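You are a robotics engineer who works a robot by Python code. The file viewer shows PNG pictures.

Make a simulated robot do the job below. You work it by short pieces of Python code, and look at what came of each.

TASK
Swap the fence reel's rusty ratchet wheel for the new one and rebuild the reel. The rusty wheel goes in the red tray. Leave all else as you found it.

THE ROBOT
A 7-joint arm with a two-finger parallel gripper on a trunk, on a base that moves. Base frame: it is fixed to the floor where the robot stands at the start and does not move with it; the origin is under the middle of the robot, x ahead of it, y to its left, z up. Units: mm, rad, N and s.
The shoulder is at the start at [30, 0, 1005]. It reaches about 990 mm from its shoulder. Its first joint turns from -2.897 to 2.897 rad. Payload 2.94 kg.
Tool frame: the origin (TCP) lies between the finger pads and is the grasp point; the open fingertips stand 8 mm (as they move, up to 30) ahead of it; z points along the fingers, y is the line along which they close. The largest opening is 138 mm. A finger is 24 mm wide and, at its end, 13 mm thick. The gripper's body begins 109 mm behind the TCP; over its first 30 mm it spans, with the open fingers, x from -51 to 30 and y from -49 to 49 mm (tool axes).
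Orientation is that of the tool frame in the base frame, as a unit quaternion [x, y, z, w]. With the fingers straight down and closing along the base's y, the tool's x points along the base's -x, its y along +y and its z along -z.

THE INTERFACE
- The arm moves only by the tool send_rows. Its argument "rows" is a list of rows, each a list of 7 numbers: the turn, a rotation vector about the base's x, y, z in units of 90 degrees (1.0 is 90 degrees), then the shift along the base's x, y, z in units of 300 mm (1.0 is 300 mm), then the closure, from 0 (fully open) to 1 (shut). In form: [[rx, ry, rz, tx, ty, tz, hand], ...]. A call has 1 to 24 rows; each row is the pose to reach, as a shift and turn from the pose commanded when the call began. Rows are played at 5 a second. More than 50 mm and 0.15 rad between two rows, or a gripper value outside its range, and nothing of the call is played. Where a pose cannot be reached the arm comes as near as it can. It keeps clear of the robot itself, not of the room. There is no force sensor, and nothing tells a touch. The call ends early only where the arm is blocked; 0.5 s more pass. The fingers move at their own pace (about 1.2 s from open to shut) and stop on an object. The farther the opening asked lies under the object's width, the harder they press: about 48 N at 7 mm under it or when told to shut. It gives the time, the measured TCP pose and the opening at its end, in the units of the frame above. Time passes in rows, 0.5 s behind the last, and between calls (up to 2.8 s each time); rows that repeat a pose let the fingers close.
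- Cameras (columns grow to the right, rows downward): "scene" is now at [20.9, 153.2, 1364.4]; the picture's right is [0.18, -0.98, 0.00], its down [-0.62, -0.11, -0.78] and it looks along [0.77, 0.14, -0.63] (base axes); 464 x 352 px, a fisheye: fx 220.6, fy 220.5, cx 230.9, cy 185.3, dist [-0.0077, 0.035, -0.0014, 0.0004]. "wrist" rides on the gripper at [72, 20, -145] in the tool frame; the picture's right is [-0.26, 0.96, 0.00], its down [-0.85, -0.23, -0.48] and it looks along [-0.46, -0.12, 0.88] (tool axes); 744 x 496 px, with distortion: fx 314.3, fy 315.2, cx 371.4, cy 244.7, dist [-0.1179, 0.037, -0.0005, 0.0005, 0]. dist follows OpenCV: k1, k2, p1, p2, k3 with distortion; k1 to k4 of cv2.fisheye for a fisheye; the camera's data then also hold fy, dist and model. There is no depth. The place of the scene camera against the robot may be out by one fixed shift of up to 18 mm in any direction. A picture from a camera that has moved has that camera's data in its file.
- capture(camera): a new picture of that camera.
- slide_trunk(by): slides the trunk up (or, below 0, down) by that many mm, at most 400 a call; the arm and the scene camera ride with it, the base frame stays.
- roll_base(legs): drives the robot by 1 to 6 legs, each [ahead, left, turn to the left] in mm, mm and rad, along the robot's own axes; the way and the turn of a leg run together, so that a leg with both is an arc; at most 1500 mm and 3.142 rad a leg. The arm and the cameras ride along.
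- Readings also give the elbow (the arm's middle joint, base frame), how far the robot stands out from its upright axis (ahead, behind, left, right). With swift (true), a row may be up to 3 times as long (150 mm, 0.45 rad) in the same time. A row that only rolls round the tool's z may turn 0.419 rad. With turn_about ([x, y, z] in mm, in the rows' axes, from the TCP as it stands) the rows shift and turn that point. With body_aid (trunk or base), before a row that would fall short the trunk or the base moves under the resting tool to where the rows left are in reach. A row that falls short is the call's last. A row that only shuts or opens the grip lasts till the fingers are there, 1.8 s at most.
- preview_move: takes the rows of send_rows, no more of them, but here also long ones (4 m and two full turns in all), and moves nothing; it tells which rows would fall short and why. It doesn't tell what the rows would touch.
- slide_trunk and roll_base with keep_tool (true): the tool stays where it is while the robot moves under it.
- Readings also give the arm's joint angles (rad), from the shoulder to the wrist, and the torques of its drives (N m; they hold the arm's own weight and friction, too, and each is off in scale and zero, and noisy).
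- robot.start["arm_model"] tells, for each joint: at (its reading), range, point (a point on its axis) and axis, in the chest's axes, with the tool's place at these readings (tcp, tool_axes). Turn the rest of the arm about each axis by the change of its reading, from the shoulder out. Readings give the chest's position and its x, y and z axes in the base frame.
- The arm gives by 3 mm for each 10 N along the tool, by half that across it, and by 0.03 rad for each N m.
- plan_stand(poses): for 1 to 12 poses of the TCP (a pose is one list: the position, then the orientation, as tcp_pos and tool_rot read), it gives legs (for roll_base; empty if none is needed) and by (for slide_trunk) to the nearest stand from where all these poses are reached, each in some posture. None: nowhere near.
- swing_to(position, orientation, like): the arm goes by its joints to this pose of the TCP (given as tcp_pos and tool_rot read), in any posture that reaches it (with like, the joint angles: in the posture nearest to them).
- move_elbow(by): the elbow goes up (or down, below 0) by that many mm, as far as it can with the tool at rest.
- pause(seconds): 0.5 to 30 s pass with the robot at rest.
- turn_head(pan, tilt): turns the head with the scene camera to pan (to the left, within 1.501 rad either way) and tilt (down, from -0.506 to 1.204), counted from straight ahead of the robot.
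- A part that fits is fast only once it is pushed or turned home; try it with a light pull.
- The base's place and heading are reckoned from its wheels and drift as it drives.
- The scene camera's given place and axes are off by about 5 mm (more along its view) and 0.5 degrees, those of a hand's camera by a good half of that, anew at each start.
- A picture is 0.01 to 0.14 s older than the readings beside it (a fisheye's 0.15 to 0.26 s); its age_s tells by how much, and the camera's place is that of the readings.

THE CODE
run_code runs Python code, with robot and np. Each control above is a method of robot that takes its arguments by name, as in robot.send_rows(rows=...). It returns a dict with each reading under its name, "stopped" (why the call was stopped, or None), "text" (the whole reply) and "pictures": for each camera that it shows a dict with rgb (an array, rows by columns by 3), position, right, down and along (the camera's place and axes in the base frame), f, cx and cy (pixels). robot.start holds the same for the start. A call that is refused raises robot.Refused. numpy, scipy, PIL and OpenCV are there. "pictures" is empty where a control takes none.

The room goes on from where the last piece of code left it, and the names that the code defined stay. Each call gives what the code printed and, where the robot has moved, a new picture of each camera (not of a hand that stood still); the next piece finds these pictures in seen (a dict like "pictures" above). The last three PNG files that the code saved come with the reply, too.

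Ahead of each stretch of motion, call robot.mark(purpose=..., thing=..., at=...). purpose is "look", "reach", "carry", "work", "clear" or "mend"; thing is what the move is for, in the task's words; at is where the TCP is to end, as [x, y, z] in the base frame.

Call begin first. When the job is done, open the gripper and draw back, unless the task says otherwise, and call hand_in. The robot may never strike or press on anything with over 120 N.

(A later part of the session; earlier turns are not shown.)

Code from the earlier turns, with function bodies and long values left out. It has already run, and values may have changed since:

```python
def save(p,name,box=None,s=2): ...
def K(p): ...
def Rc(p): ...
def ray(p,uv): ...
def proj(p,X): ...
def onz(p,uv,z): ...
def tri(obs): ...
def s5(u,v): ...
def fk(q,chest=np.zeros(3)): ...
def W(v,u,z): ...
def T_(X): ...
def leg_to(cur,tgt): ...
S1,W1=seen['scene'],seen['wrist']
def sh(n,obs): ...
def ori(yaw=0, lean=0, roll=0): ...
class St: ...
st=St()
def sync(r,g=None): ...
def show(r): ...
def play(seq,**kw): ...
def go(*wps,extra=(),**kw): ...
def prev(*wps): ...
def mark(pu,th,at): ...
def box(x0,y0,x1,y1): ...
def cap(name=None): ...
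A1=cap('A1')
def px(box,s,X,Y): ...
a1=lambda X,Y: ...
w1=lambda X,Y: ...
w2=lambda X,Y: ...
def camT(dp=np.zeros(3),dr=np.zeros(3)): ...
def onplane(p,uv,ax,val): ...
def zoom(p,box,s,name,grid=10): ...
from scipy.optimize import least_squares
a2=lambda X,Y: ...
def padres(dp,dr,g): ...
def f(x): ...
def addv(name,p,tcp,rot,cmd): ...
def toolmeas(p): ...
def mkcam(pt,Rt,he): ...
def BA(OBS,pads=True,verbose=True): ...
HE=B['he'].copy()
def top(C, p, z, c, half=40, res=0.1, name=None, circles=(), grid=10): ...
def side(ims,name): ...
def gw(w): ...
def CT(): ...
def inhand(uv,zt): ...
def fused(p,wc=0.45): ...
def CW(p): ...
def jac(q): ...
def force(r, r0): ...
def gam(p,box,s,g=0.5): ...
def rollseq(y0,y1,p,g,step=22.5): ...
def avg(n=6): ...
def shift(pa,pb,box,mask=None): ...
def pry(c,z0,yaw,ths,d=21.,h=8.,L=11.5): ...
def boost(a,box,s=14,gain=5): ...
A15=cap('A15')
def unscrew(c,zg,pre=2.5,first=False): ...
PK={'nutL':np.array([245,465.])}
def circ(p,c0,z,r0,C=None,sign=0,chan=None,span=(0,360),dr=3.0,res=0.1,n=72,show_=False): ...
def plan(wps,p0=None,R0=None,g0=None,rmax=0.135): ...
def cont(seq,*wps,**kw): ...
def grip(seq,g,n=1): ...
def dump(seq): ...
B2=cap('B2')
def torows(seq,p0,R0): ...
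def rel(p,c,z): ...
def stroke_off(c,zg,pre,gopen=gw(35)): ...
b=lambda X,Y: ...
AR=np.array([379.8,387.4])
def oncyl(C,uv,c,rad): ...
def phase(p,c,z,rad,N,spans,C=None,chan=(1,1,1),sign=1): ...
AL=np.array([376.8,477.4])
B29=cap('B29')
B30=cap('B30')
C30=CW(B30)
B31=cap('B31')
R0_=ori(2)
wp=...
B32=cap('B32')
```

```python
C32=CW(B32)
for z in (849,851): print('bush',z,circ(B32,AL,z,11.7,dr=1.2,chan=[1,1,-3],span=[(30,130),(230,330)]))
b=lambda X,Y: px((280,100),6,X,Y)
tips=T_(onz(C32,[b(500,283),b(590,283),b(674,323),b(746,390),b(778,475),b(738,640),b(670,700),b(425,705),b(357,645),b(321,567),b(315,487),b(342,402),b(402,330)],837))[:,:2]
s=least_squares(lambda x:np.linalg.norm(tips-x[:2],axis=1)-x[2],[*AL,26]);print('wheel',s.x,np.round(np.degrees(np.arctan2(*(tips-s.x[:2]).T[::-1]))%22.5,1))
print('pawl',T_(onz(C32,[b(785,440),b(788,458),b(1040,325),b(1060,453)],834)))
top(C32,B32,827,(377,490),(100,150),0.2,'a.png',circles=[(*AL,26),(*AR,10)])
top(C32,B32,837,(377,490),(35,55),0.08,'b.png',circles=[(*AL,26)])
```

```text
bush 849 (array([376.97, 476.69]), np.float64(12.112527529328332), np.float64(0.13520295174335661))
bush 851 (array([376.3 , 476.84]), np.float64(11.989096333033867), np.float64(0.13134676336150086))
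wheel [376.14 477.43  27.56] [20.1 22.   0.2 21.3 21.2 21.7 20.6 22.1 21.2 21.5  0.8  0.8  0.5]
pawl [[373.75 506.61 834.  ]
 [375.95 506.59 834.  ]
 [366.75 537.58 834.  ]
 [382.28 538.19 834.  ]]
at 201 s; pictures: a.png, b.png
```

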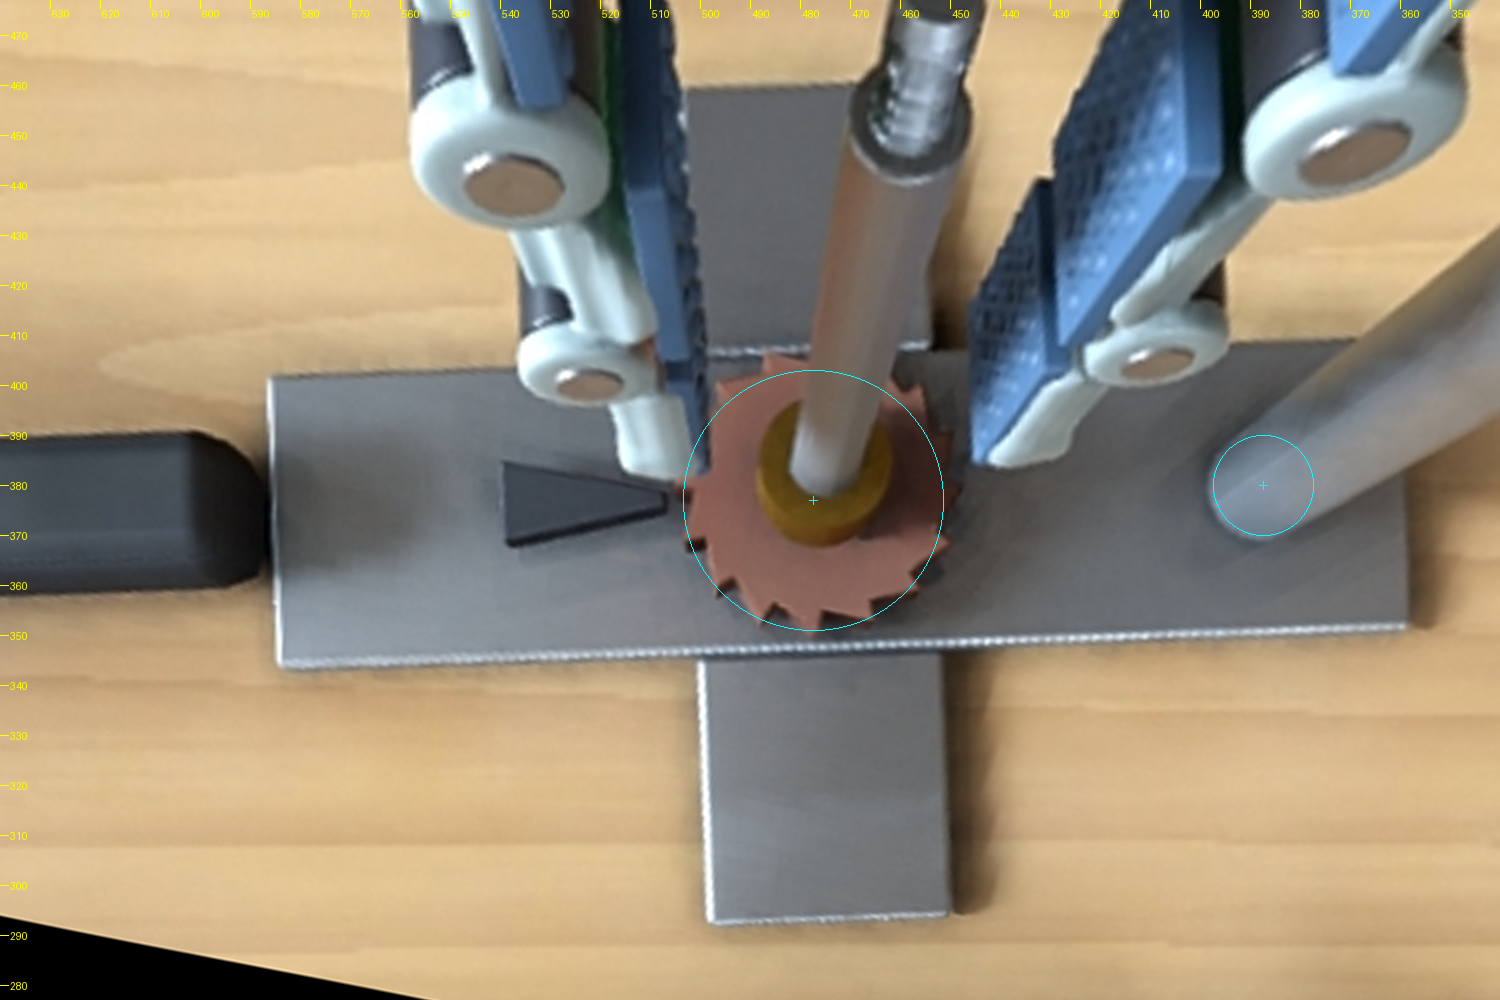

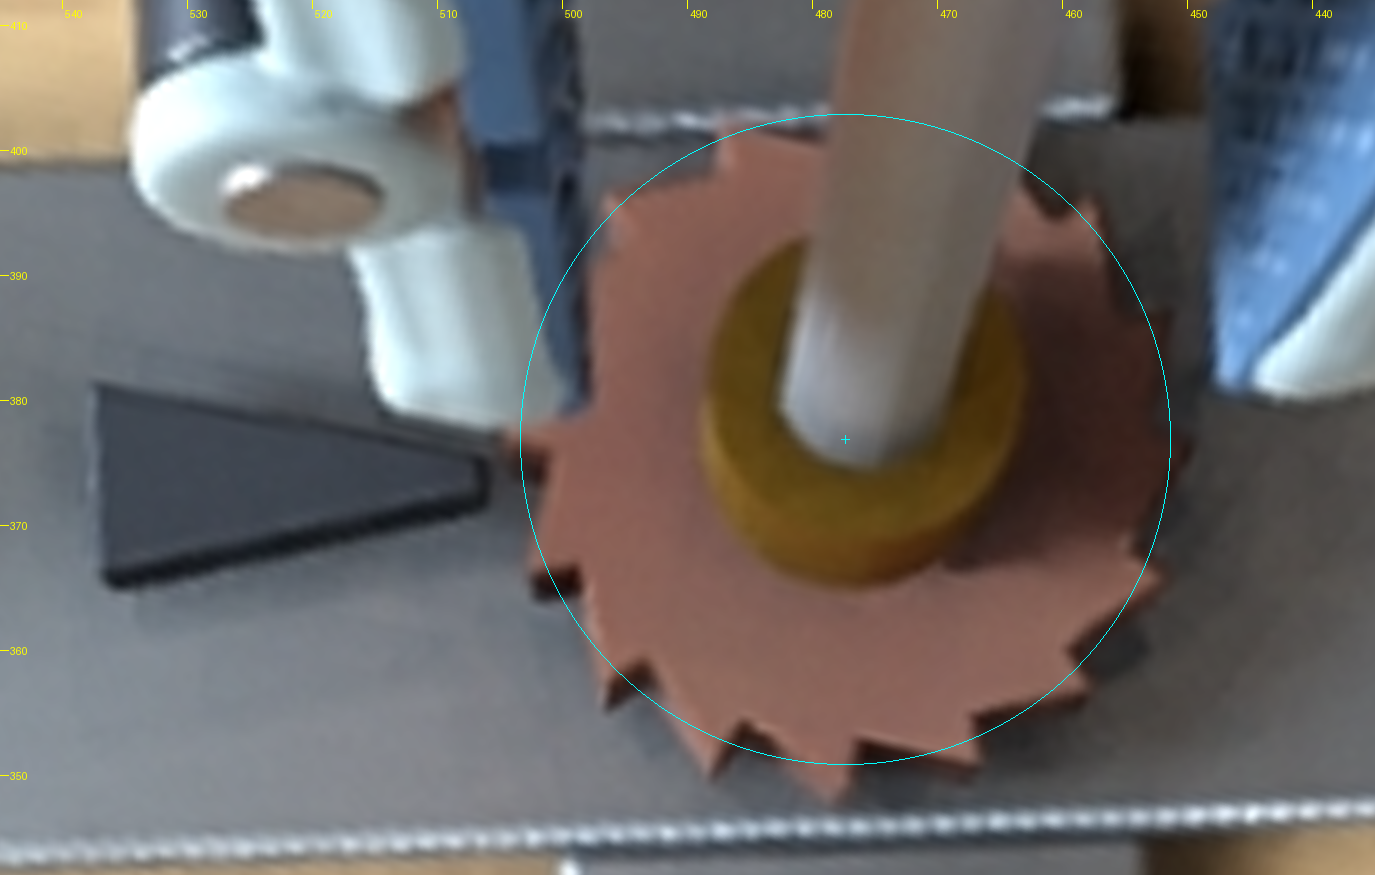

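```python
r0=st.r
seq=plan([dict(p=(*AL,866.3),step=12)]);seq=grip(seq,1.0,2)
r=play(seq);B33=cap('B33');print(force(r,r0))
PK['bush']=np.array([232,222.])
mark('carry','brass bush of the fence reel',(*PK['bush'],851))
r=go(dict(p=(*AL,878),step=6),dict(p=(*AL,998),step=16))
B34=cap('B34');print(force(r,r0))
side([zoom(B33,(300,130,450,290),5,None),zoom(B34,(300,130,450,290),5,None)],'a.png')
```

```text
t 202.9 tcp [377.33 478.56 866.1 ] cmd [376.8 477.4 866.3] rot err [-4.  0.  4.] grip 24.0 stopped None
   q [-0.552, 1.503, -1.218, 0.972, 1.307, 1.319, -0.41] tau [0.41, -21.51, -7.52, -2.58, -0.12, -0.12, 0.04] trunk [-425.0, 29.0]
[ 0.68  0.09 -0.5 ]
t 205.5 tcp [377.53 478.61 998.5 ] cmd [376.8 477.4 998. ] rot err [-4. -2.  4.] grip 24.0 stopped None
   q [-0.565, 1.323, -1.311, 0.972, 1.216, 1.501, -0.394] tau [1.29, -21.82, -7.59, -3.35, -0.17, -0.06, 0.02] trunk [-425.0, 29.0]
[ 0.57  0.61 -1.  ]
at 205 s; pictures: scene, wrist, a.png
```

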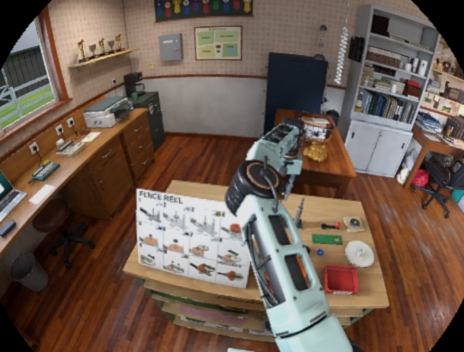

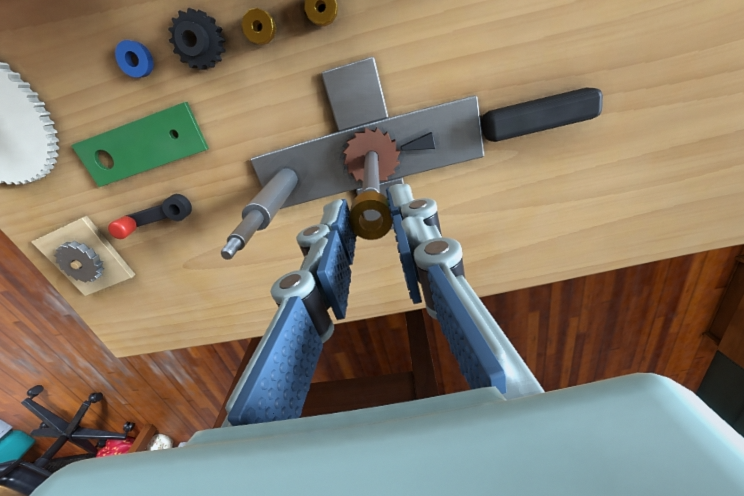

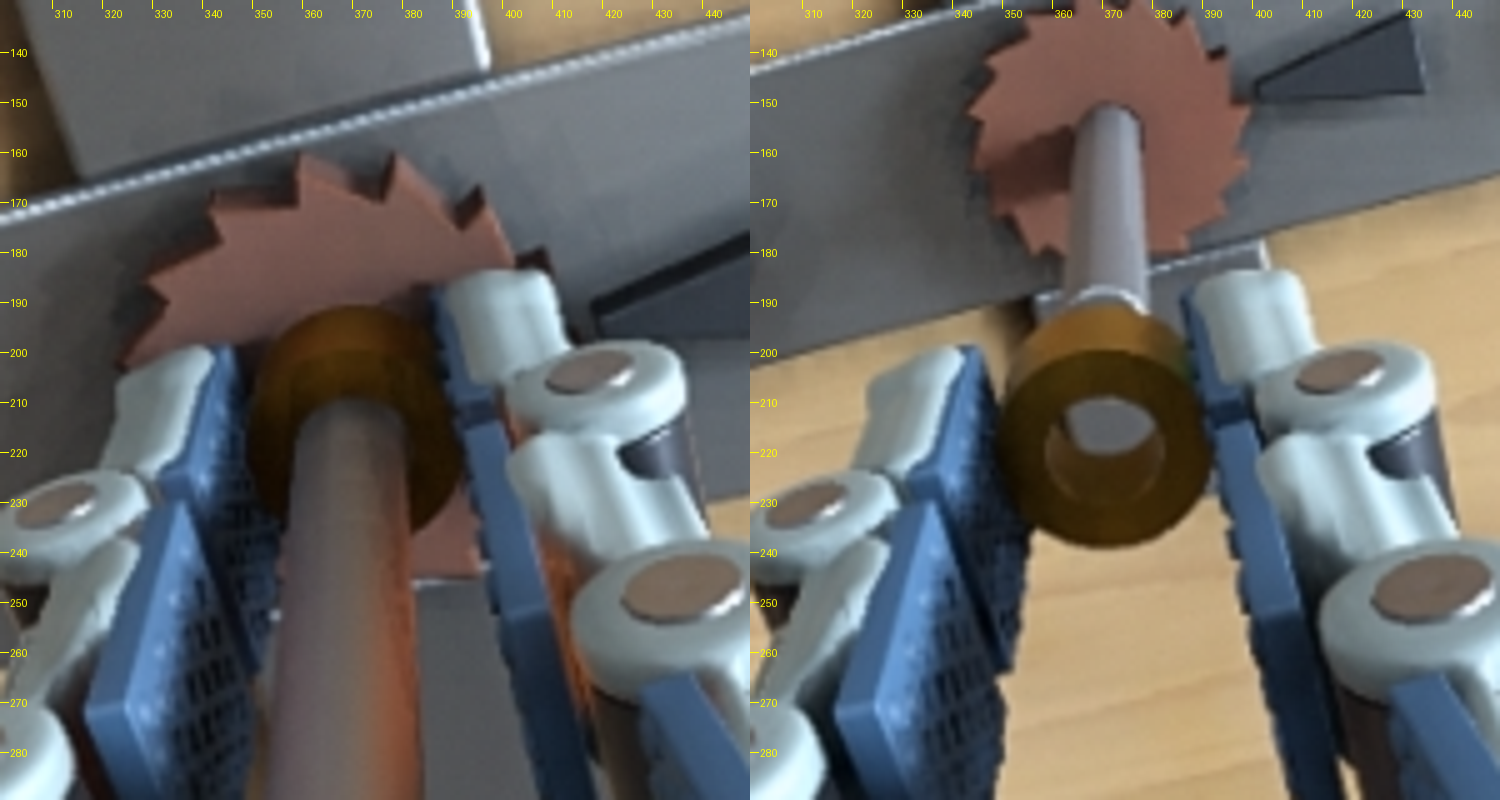

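```python
seq=plan([dict(p=(*AL,1004),step=12,rad=3),dict(p=(290,440,1002),step=40,rad=30),dict(p=(*PK['bush'],960),step=44,rad=45),dict(p=(*PK['bush'],868),step=35),dict(p=(*PK['bush'],851.3),step=7)])
seq=grip(seq,1.0);seq=grip(seq,gw(36))
r=play(seq);B35=cap('B35');print(T_(toolmeas(B35)[0]))
RW=ori(-62)
mark('reach','rusty ratchet wheel',(*AL,856))
wp=[dict(p=(*PK['bush'],878),step=16),dict(p=(*PK['bush'],965),step=44,rad=45),dict(p=(290,450,1010),R=ori(-35),step=44,rad=30,g=gw(55)),dict(p=(*AL,1010),R=ori(-55),step=40,rad=12,g=gw(68)),dict(p=(*AL,960),R=RW,step=28),dict(p=(*AL,885),step=24)]
prev(*wp)
r=go(*wp);B36=cap('B36');print(T_(toolmeas(B36)[0]))
side([zoom(B36,(270,100,480,400),4,None),zoom(B35,(300,130,450,290),5,None)],'a.png')
```

```text
t 208.9 tcp [232.44 223.   852.5 ] cmd [232.  222.  851.3] rot err [-4.  0.  4.] grip 36.6 stopped None
   q [-0.361, 1.403, -1.178, 1.587, 1.396, 1.178, -1.192] tau [0.11, -17.75, -8.86, -1.9, -0.17, -0.14, -0.01] trunk [-425.0, 29.0]
[231.75 222.12 852.27]
rows 18
every row is in reach
t 212.9 tcp [376.59 478.71 885.7 ] cmd [376.8 477.4 885. ] rot err [-3. -0. -2.] grip 68.4 stopped None
   q [-0.572, 1.531, -1.33, 0.981, 1.4, 1.395, 0.7] tau [0.43, -21.96, -7.08, -1.33, -0.07, -0.2, 0.04] trunk [-425.0, 29.0]
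[375.8  478.64 885.8 ]
at 213 s; pictures: scene, wrist, a.png
```

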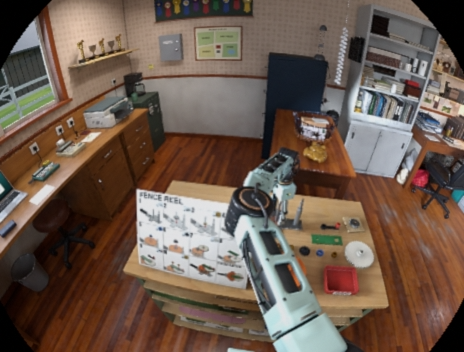

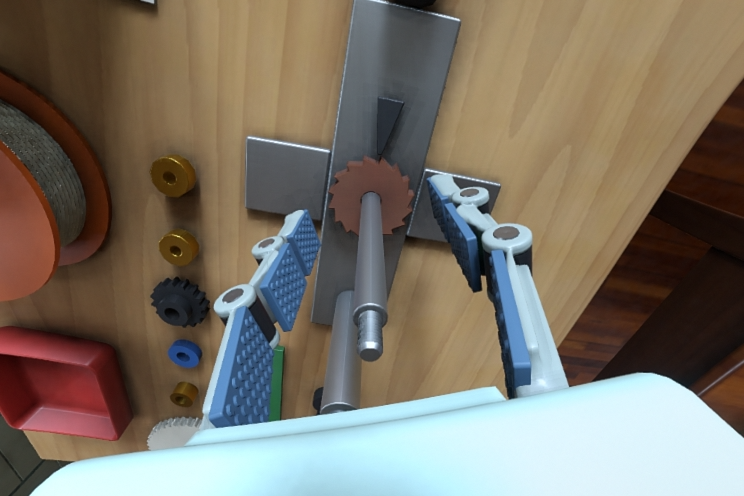

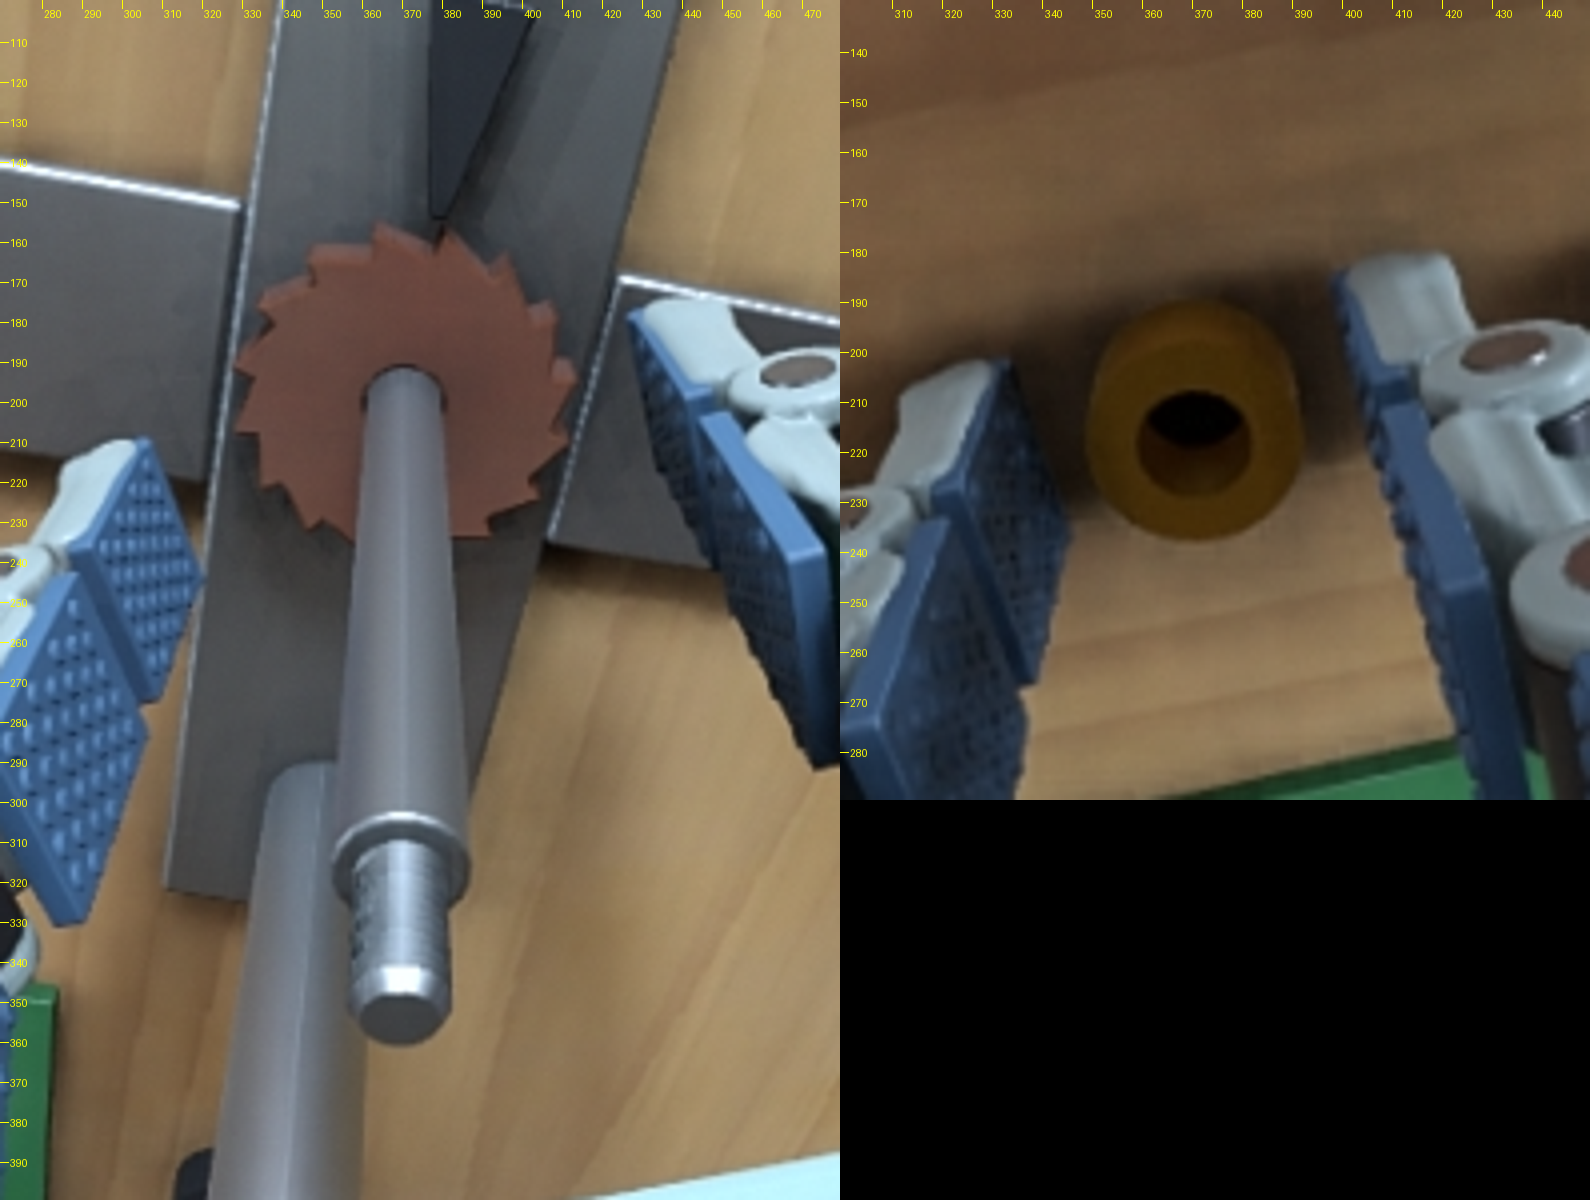

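```python
for zt in (48,50,52): print(inhand((370.3,199.7),zt))
print('pin top',inhand((369.2,353.5),885.4-959.6))
r0=st.r
seq=plan([dict(p=(*AL,855.0),step=9)]);seq=grip(seq,1.0,2)
r=play(seq);B37=cap('B37');print(force(r,r0))
mark('carry','rusty ratchet wheel',(105,215,853))
r=go(dict(p=(*AL,868),step=5),dict(p=(*AL,996),step=15))
B38=cap('B38');print(force(r,r0))
side([zoom(B37,(290,130,460,300),5,None),zoom(B38,(290,130,460,300),5,None)],'a.png')
```

```text
[-0.02 -0.28 48.  ]
[-0.74 -0.48 50.  ]
[-1.46 -0.67 52.  ]
pin top [ -2.28  -1.14 -74.2 ]
t 215.3 tcp [376.65 476.99 856.2 ] cmd [376.8 477.4 855. ] rot err [-3. -0. -2.] grip 53.5 stopped None
   q [-0.559, 1.567, -1.297, 0.96, 1.405, 1.349, 0.705] tau [0.54, -21.53, -7.46, -1.83, -0.21, -0.01, 0.05] trunk [-425.0, 29.0]
[ 0.58  0.16 -0.08]
t 218.4 tcp [376.09 477.69 996.8 ] cmd [376.8 477.4 996. ] rot err [-1. -2. -2.] grip 53.5 stopped None
   q [-0.578, 1.367, -1.391, 0.979, 1.299, 1.538, 0.71] tau [1.34, -22.54, -8.33, -2.87, -0.17, -0.1, 0.06] trunk [-425.0, 29.0]
[-0.17  0.64 -1.91]
at 218 s; pictures: scene, wrist, a.png
```

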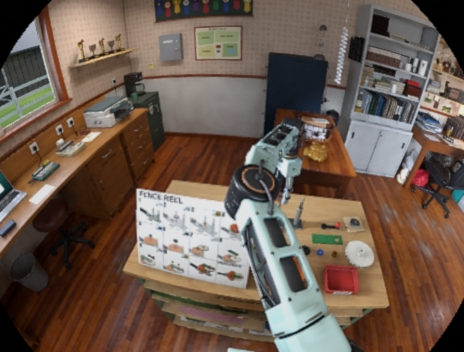

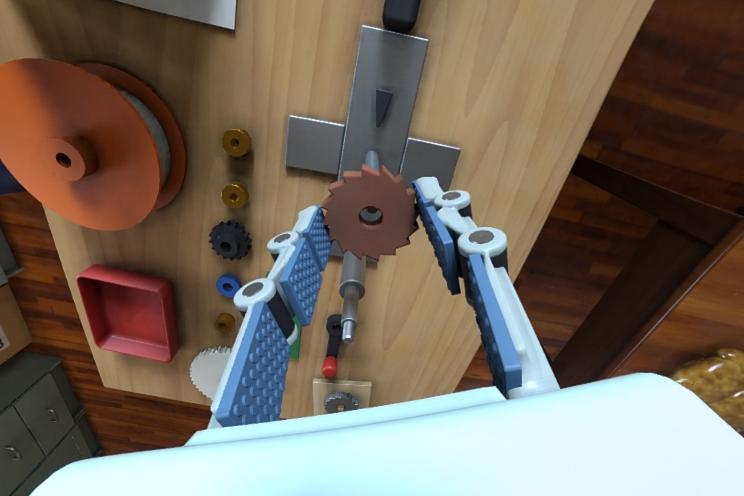

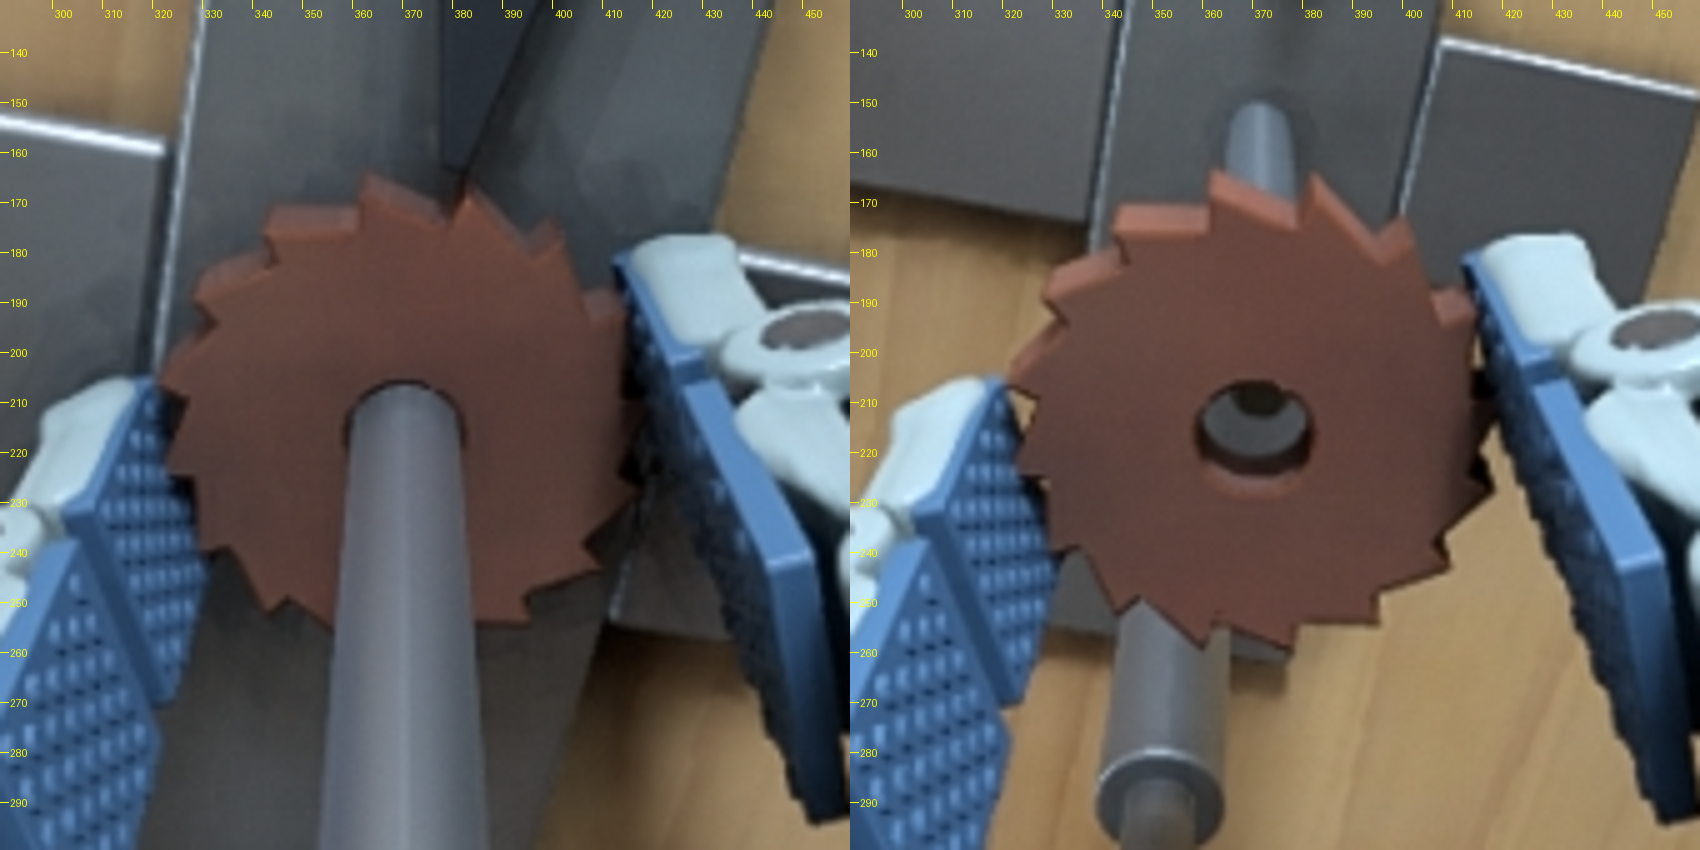

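```python
C38=CW(B38);CW1=mkcam(*toolmeas(W1),HE);CA15=CW(A15)
side([top(C,p,860,(110,215),(75,85),0.3) for C,p in ((C38,B38),(CW1,W1),(CA15,A15))],'a.png')
views=[(CW(A1),A1),(CW(B2),B2),(CW(B34),B34),(CW1,W1)]
side([top(C,p,838,(412,92),55,0.27) for C,p in views],'b.png')
print(onplane(CT(),[(572,190),(596,190),(657,237),(695,243)],0,13))
zoom(B34,(20,205,145,305),9,'c.png')
```

```text
[[ 13.    82.11 -30.71]
 [ 13.    88.64 -35.23]
 [ 13.    83.53 -70.09]
 [ 13.    88.49 -75.92]]
at 218 s; pictures: a.png, b.png, c.png
```

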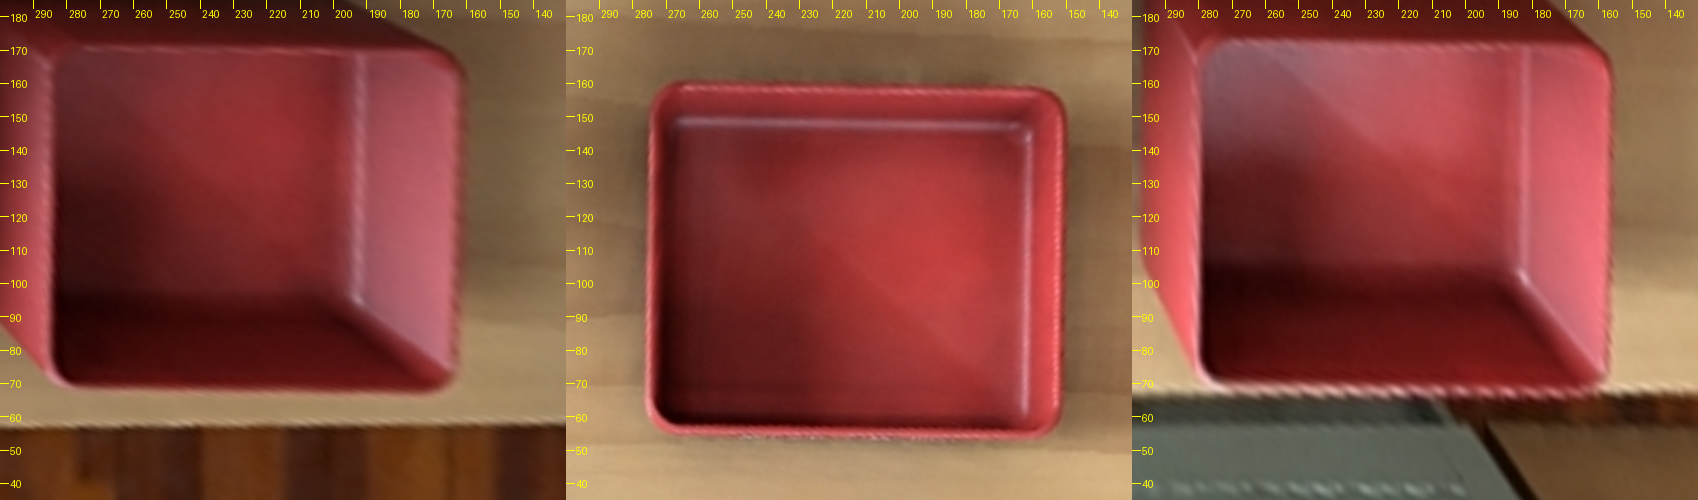

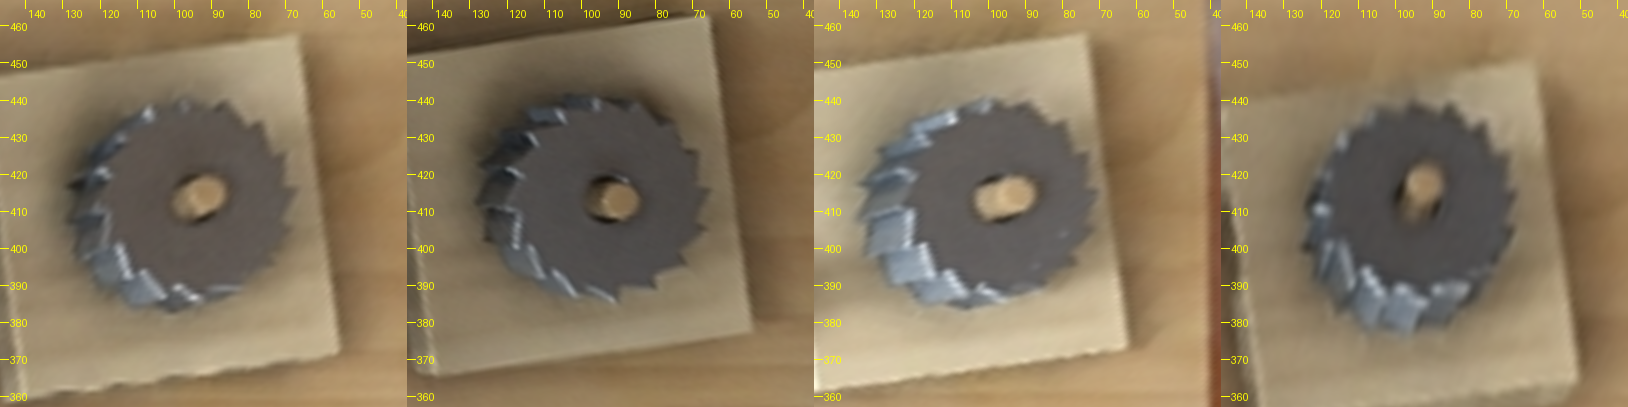

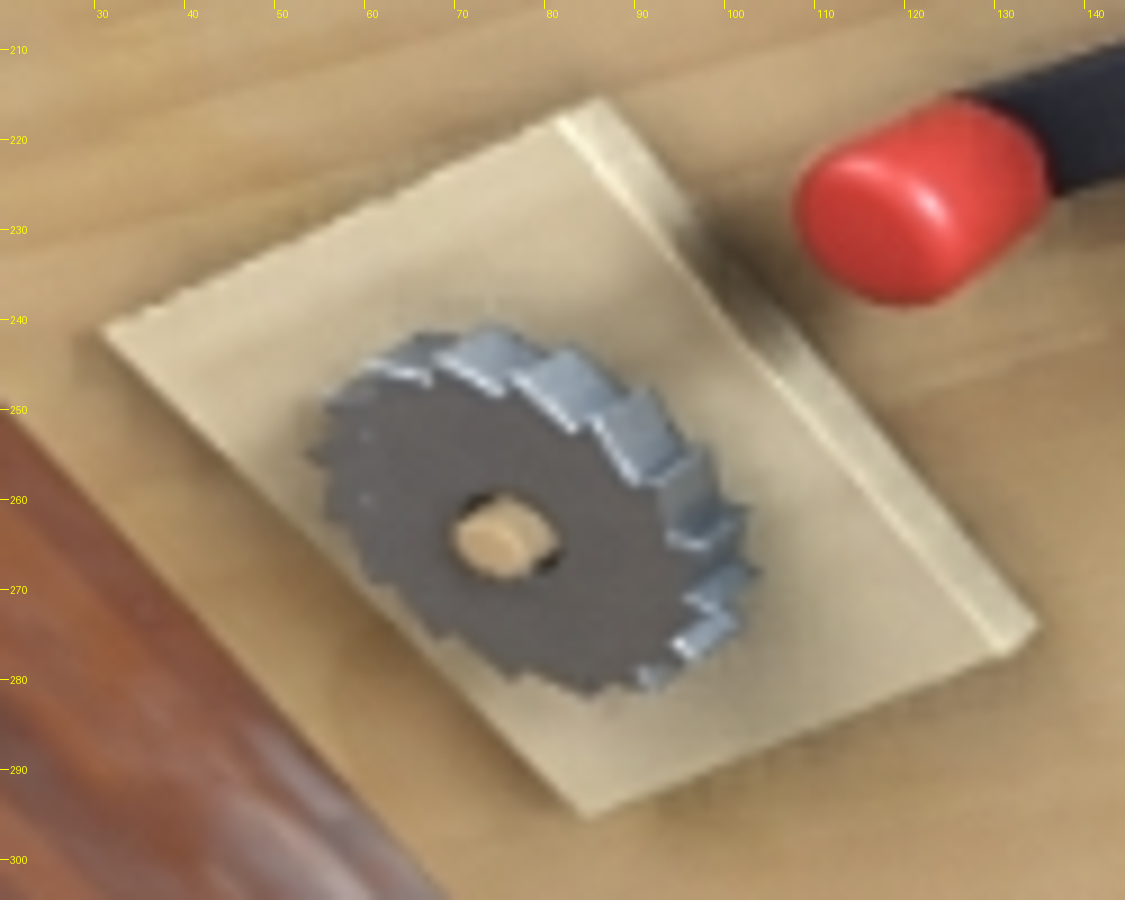

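```python
TR=np.array([110,213.5]);RTr=ori(-20)
mark('carry','rusty ratchet wheel',(*TR,853.5))
seq=plan([dict(p=(*AL,1003),step=12,rad=3),dict(p=(285,445,1002),R=ori(-52),step=40,rad=30),dict(p=(*TR,975),R=RTr,step=44,rad=45),dict(p=(*TR,872),step=32),dict(p=(*TR,853.5),step=7)])
seq=grip(seq,1.0);seq=grip(seq,gw(63))
r=play(seq);B39=cap('B39');print(T_(toolmeas(B39)[0]))
NW=np.array([413,95.]);YW=-24.6
def leanpose(c,zc,yaw,lean,tip=27.3,xo=3.0):
    # TCP pose whose lower pad corner is at height zc, with the part's axis c crossing the tip edge at tool x = xo
    R=ori(yaw,lean);xt,zt=R.apply([1,0,0]),R.apply([0,0,1])
    q=W(*c,zc+(12-xo)*np.sin(np.radians(lean)))
    return T_(q-xo*xt-tip*zt),R
for ln in (11,12,13,14):
    p_,R_=leanpose(NW,829.3,YW,ln);print(ln,p_)
    prev(dict(p=(*TR,925),step=44,rad=30),dict(p=p_+[0,0,70],R=R_,rad=30),dict(p=p_))
zoom(B39,(230,90,520,330),4,'a.png')
```

```text
t 222.3 tcp [111.07 214.98 853.1 ] cmd [110.  213.5 853.5] rot err [-2.  1.  0.] grip 63.6 stopped None
   q [-0.426, 1.34, -1.176, 2.004, 1.517, 1.119, -1.168] tau [0.27, -14.98, -8.83, -1.15, -0.13, -0.17, 0.04] trunk [-425.0, 29.0]
[110.39 214.35 853.29]
11 [410.94  95.94 858.39]
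rows 12
every row is in reach
12 [410.51  96.14 858.5 ]
rows 12
every row is in reach
13 [410.07  96.34 858.6 ]
rows 12
every row is in reach
14 [409.64  96.54 858.69]
rows 12
every row is in reach
at 222 s; pictures: scene, wrist, a.png
```

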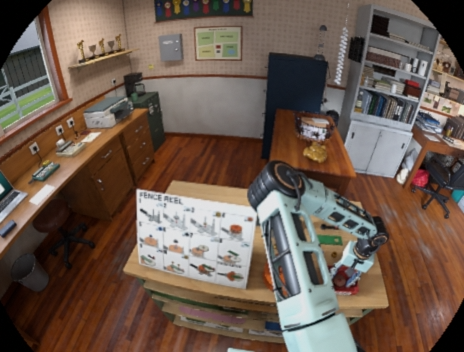

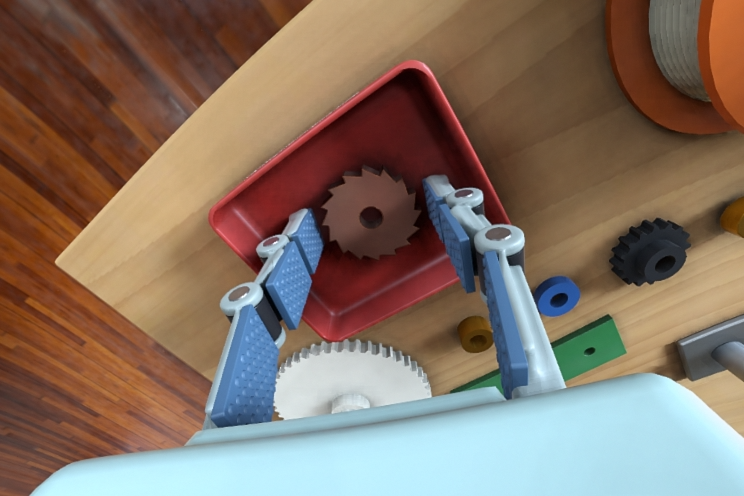

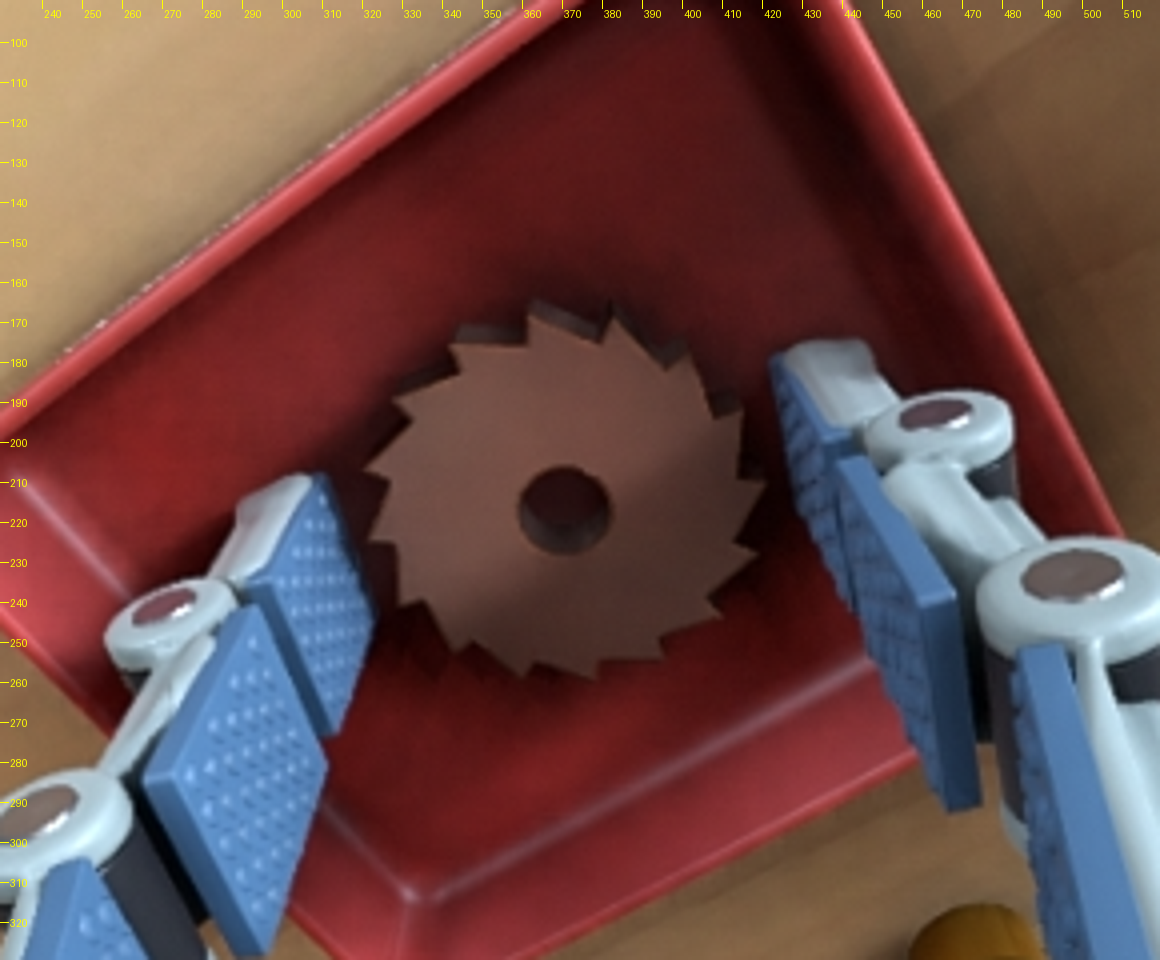

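```python
LN=12
pW,RWl=leanpose(NW,829.3,YW,LN)
mark('reach','new ratchet wheel',pW)
r=go(dict(p=(*TR,875),step=14),dict(p=(*TR,930),step=40,rad=35),dict(p=pW+[0,0,62],R=RWl,g=gw(68),step=42,rad=25),dict(p=pW+[0,0,28],step=14))
B40=cap('B40');print(T_(toolmeas(B40)[0]))
zoom(B40,(280,110,470,300),6,'a.png')
C40=CW(B40)
side([top(C40,B40,z,NW,50,0.13,circles=[(*NW,27.8)]) for z in (837.5,828.5)],'b.png')
```

```text
t 225.9 tcp [410.36  97.23 887.1 ] cmd [410.51  96.14 886.5 ] rot err [-0.  0. -2.] grip 68.9 stopped None
   q [0.157, 1.56, -1.26, 0.583, 1.367, 1.21, -0.298] tau [0.43, -24.09, -5.26, -2.57, 0.04, -0.49, 0.01] trunk [-425.0, 29.0]
[409.9   96.41 886.73]
at 226 s; pictures: scene, wrist, a.png, b.png
```

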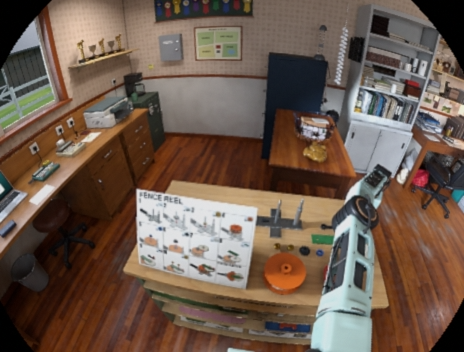

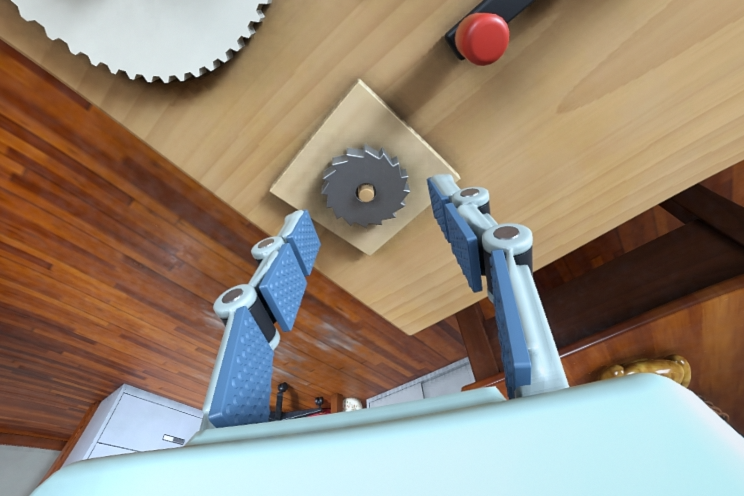

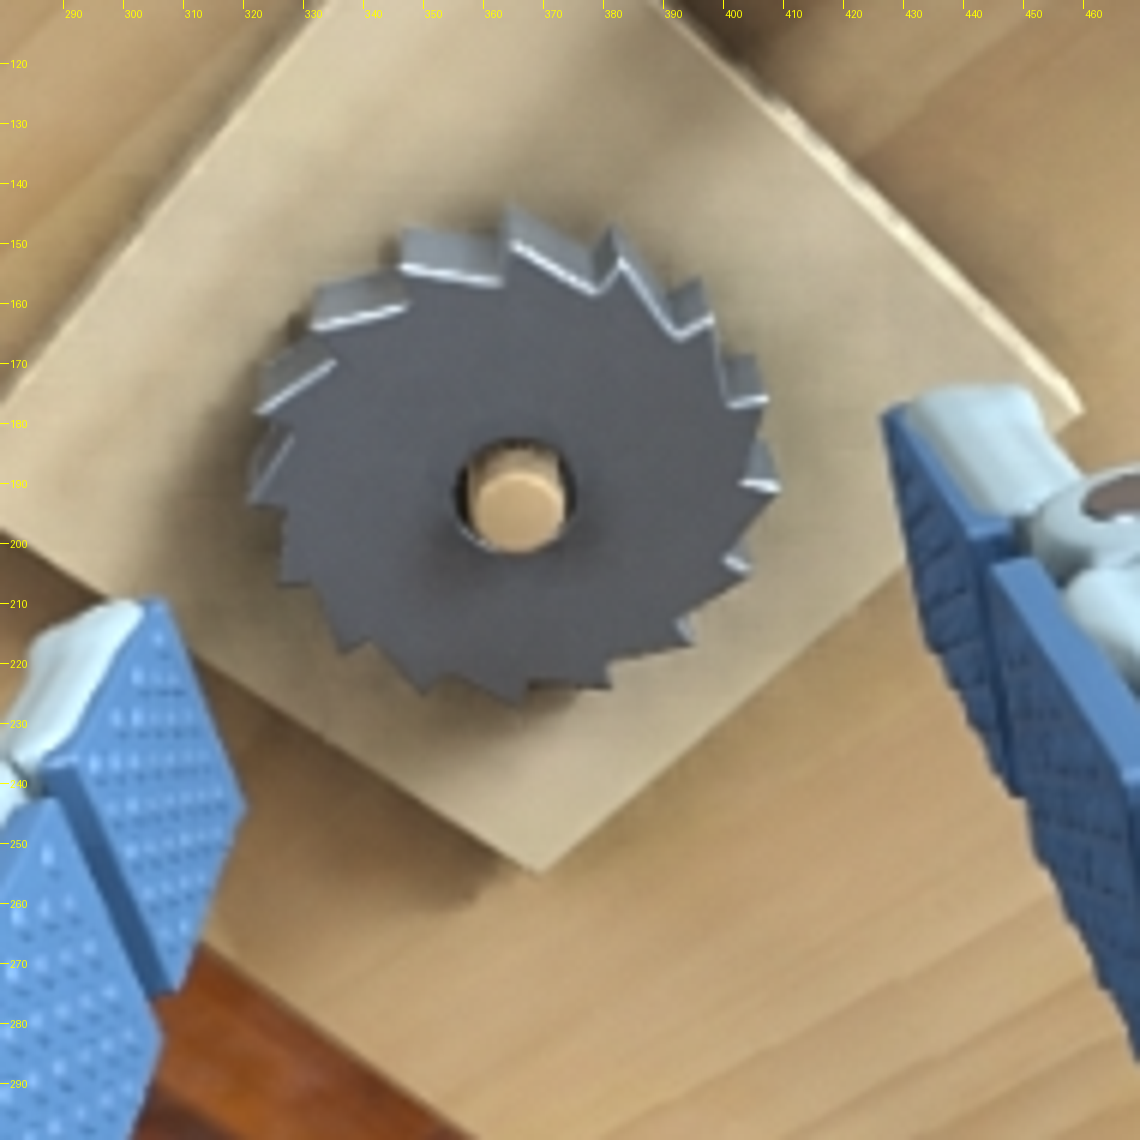

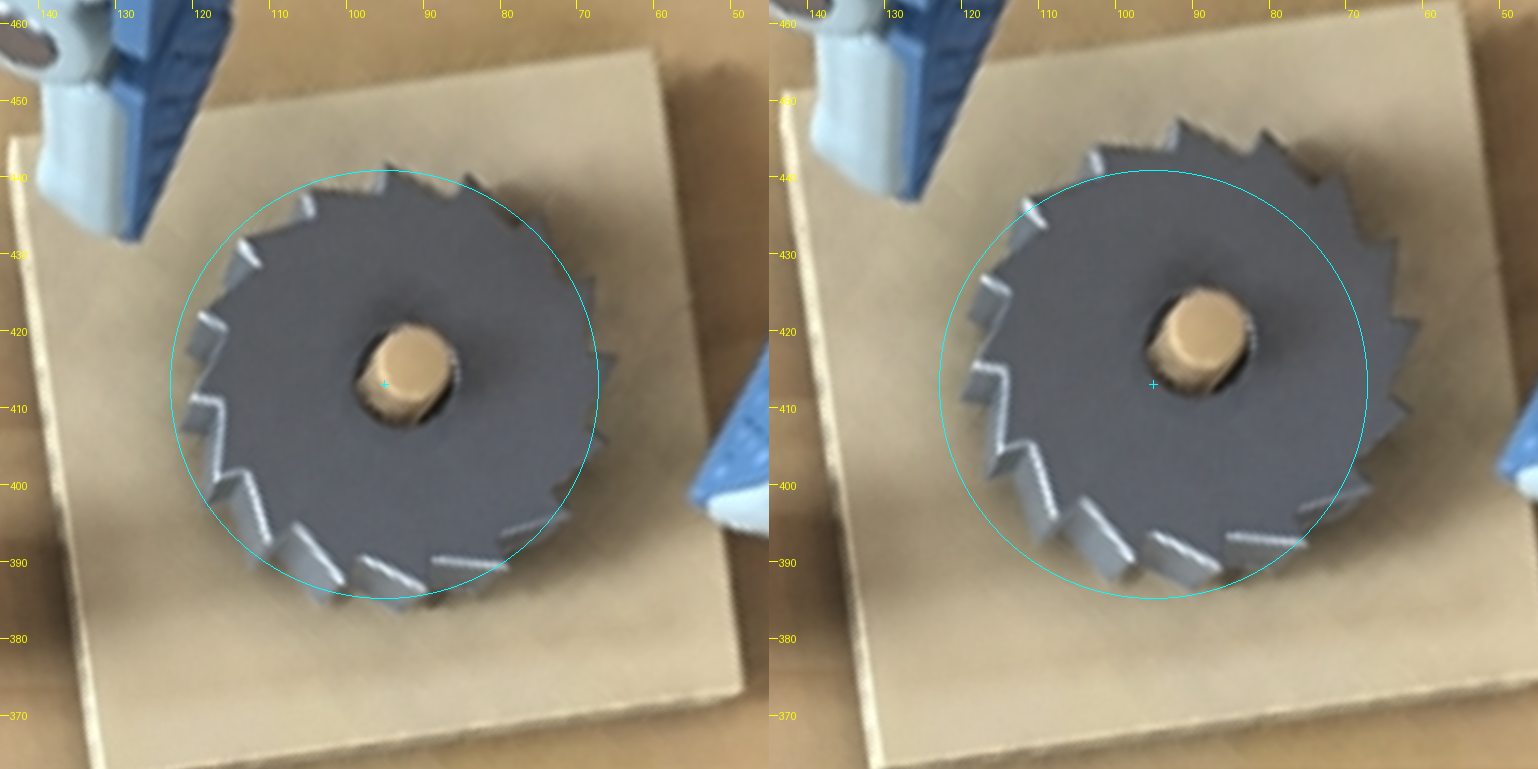

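```python
b=lambda X,Y: px((280,110),6,X,Y)
tp=[b(*x) for x in [(512,243),(621,257),(713,316),(768,398),(779,489),(750,572),(694,645),(612,688),(521,705),(424,696),(339,655),(278,585),(250,501),(256,413),(309,329),(400,266)]]
for z in (836,838,840):
    t=T_(onz(C40,tp,z))[:,:2];s=least_squares(lambda x:np.linalg.norm(t-x[:2],axis=1)-x[2],[*NW,27]);print(z,s.x,np.abs(s.fun).max())
print(np.round(np.degrees(np.arctan2(*(t-s.x[:2]).T[::-1]))%22.5,1))
X,e=tri([(C40,np.array((365.3,191.7))),(CW(B2),np.array((643.3,173.8))),(CW(B34),np.array((75.7,263.5)))]);print(T_(X),e)
print('block top corners')
for uvs in [[(C40,(360.5,79.5)),(CW(B2),(586.7,207.2)),(CW(B34),(81,217.7))],[(C40,b(540,876)),(CW(B2),(691.5,131.5)),(CW(B34),(84.8,295.5))]]:
    X,e=tri([(c,np.array(u)) for c,u in uvs]);print(T_(X),e)
```

```text
836 [414.45  91.97  28.11] 0.3256492104325659
838 [413.49  92.66  27.79] 0.3218873039426917
840 [412.53  93.36  27.46] 0.318125397310002
[5.6 6.  5.3 4.9 4.9 5.4 5.1 5.6 6.2 5.7 5.6 5.  5.3 6.5 6.6 6. ]
[413.61  92.15 836.32] [array([-0.5, -0.7]), array([-0.9, -0.7]), array([-1.1,  0.6])]
block top corners
[363.23 131.8  827.33] [array([-0.4, -0.5]), array([-0.7, -0.8]), array([-1.2,  0.2])]
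[464.37  54.53 826.02] [array([-0.2, -1.1]), array([-0.6, -1. ]), array([-1.3,  0.5])]
at 226 s; pictures: none, as the robot has not moved
```

```python
NW=np.array([414.0,92.3]);YW=-28
pW,RWl=leanpose(NW,828.0,YW,LN)
r0=st.r
seq=plan([dict(p=pW+[0,0,12],R=RWl,step=10),dict(p=pW,step=7)]);seq=grip(seq,1.0,2)
r=play(seq);B41=cap('B41');print(force(r,r0))
mark('carry','new ratchet wheel',(*AL,858))
r=go(dict(p=pW+[0,0,12],step=4),dict(p=pW+[0,0,30],step=10))
B42=cap('B42');print(force(r,r0))
side([zoom(B41,(290,130,460,300),5,None),zoom(B42,(290,130,460,300),5,None)],'a.png')
```

```text
t 228.3 tcp [411.51  94.71 858.8 ] cmd [411.58  93.59 857.2 ] rot err [-1.  1.  2.] grip 53.9 stopped None
   q [0.19, 1.609, -1.251, 0.508, 1.351, 1.178, -0.202] tau [-0.1, -21.47, -3.96, -2.44, 0.03, -0.38, 0.0] trunk [-425.0, 29.0]
[-0.67 -0.36  3.99]
t 229.9 tcp [412.02  94.21 887.  ] cmd [411.58  93.59 887.2 ] rot err [-1.  1.  2.] grip 53.9 stopped None
   q [0.171, 1.573, -1.302, 0.545, 1.386, 1.227, -0.22] tau [0.74, -23.79, -5.05, -2.5, 0.06, -0.64, 0.03] trunk [-425.0, 29.0]
[-0.55  0.53  0.76]
at 230 s; pictures: scene, wrist, a.png
```

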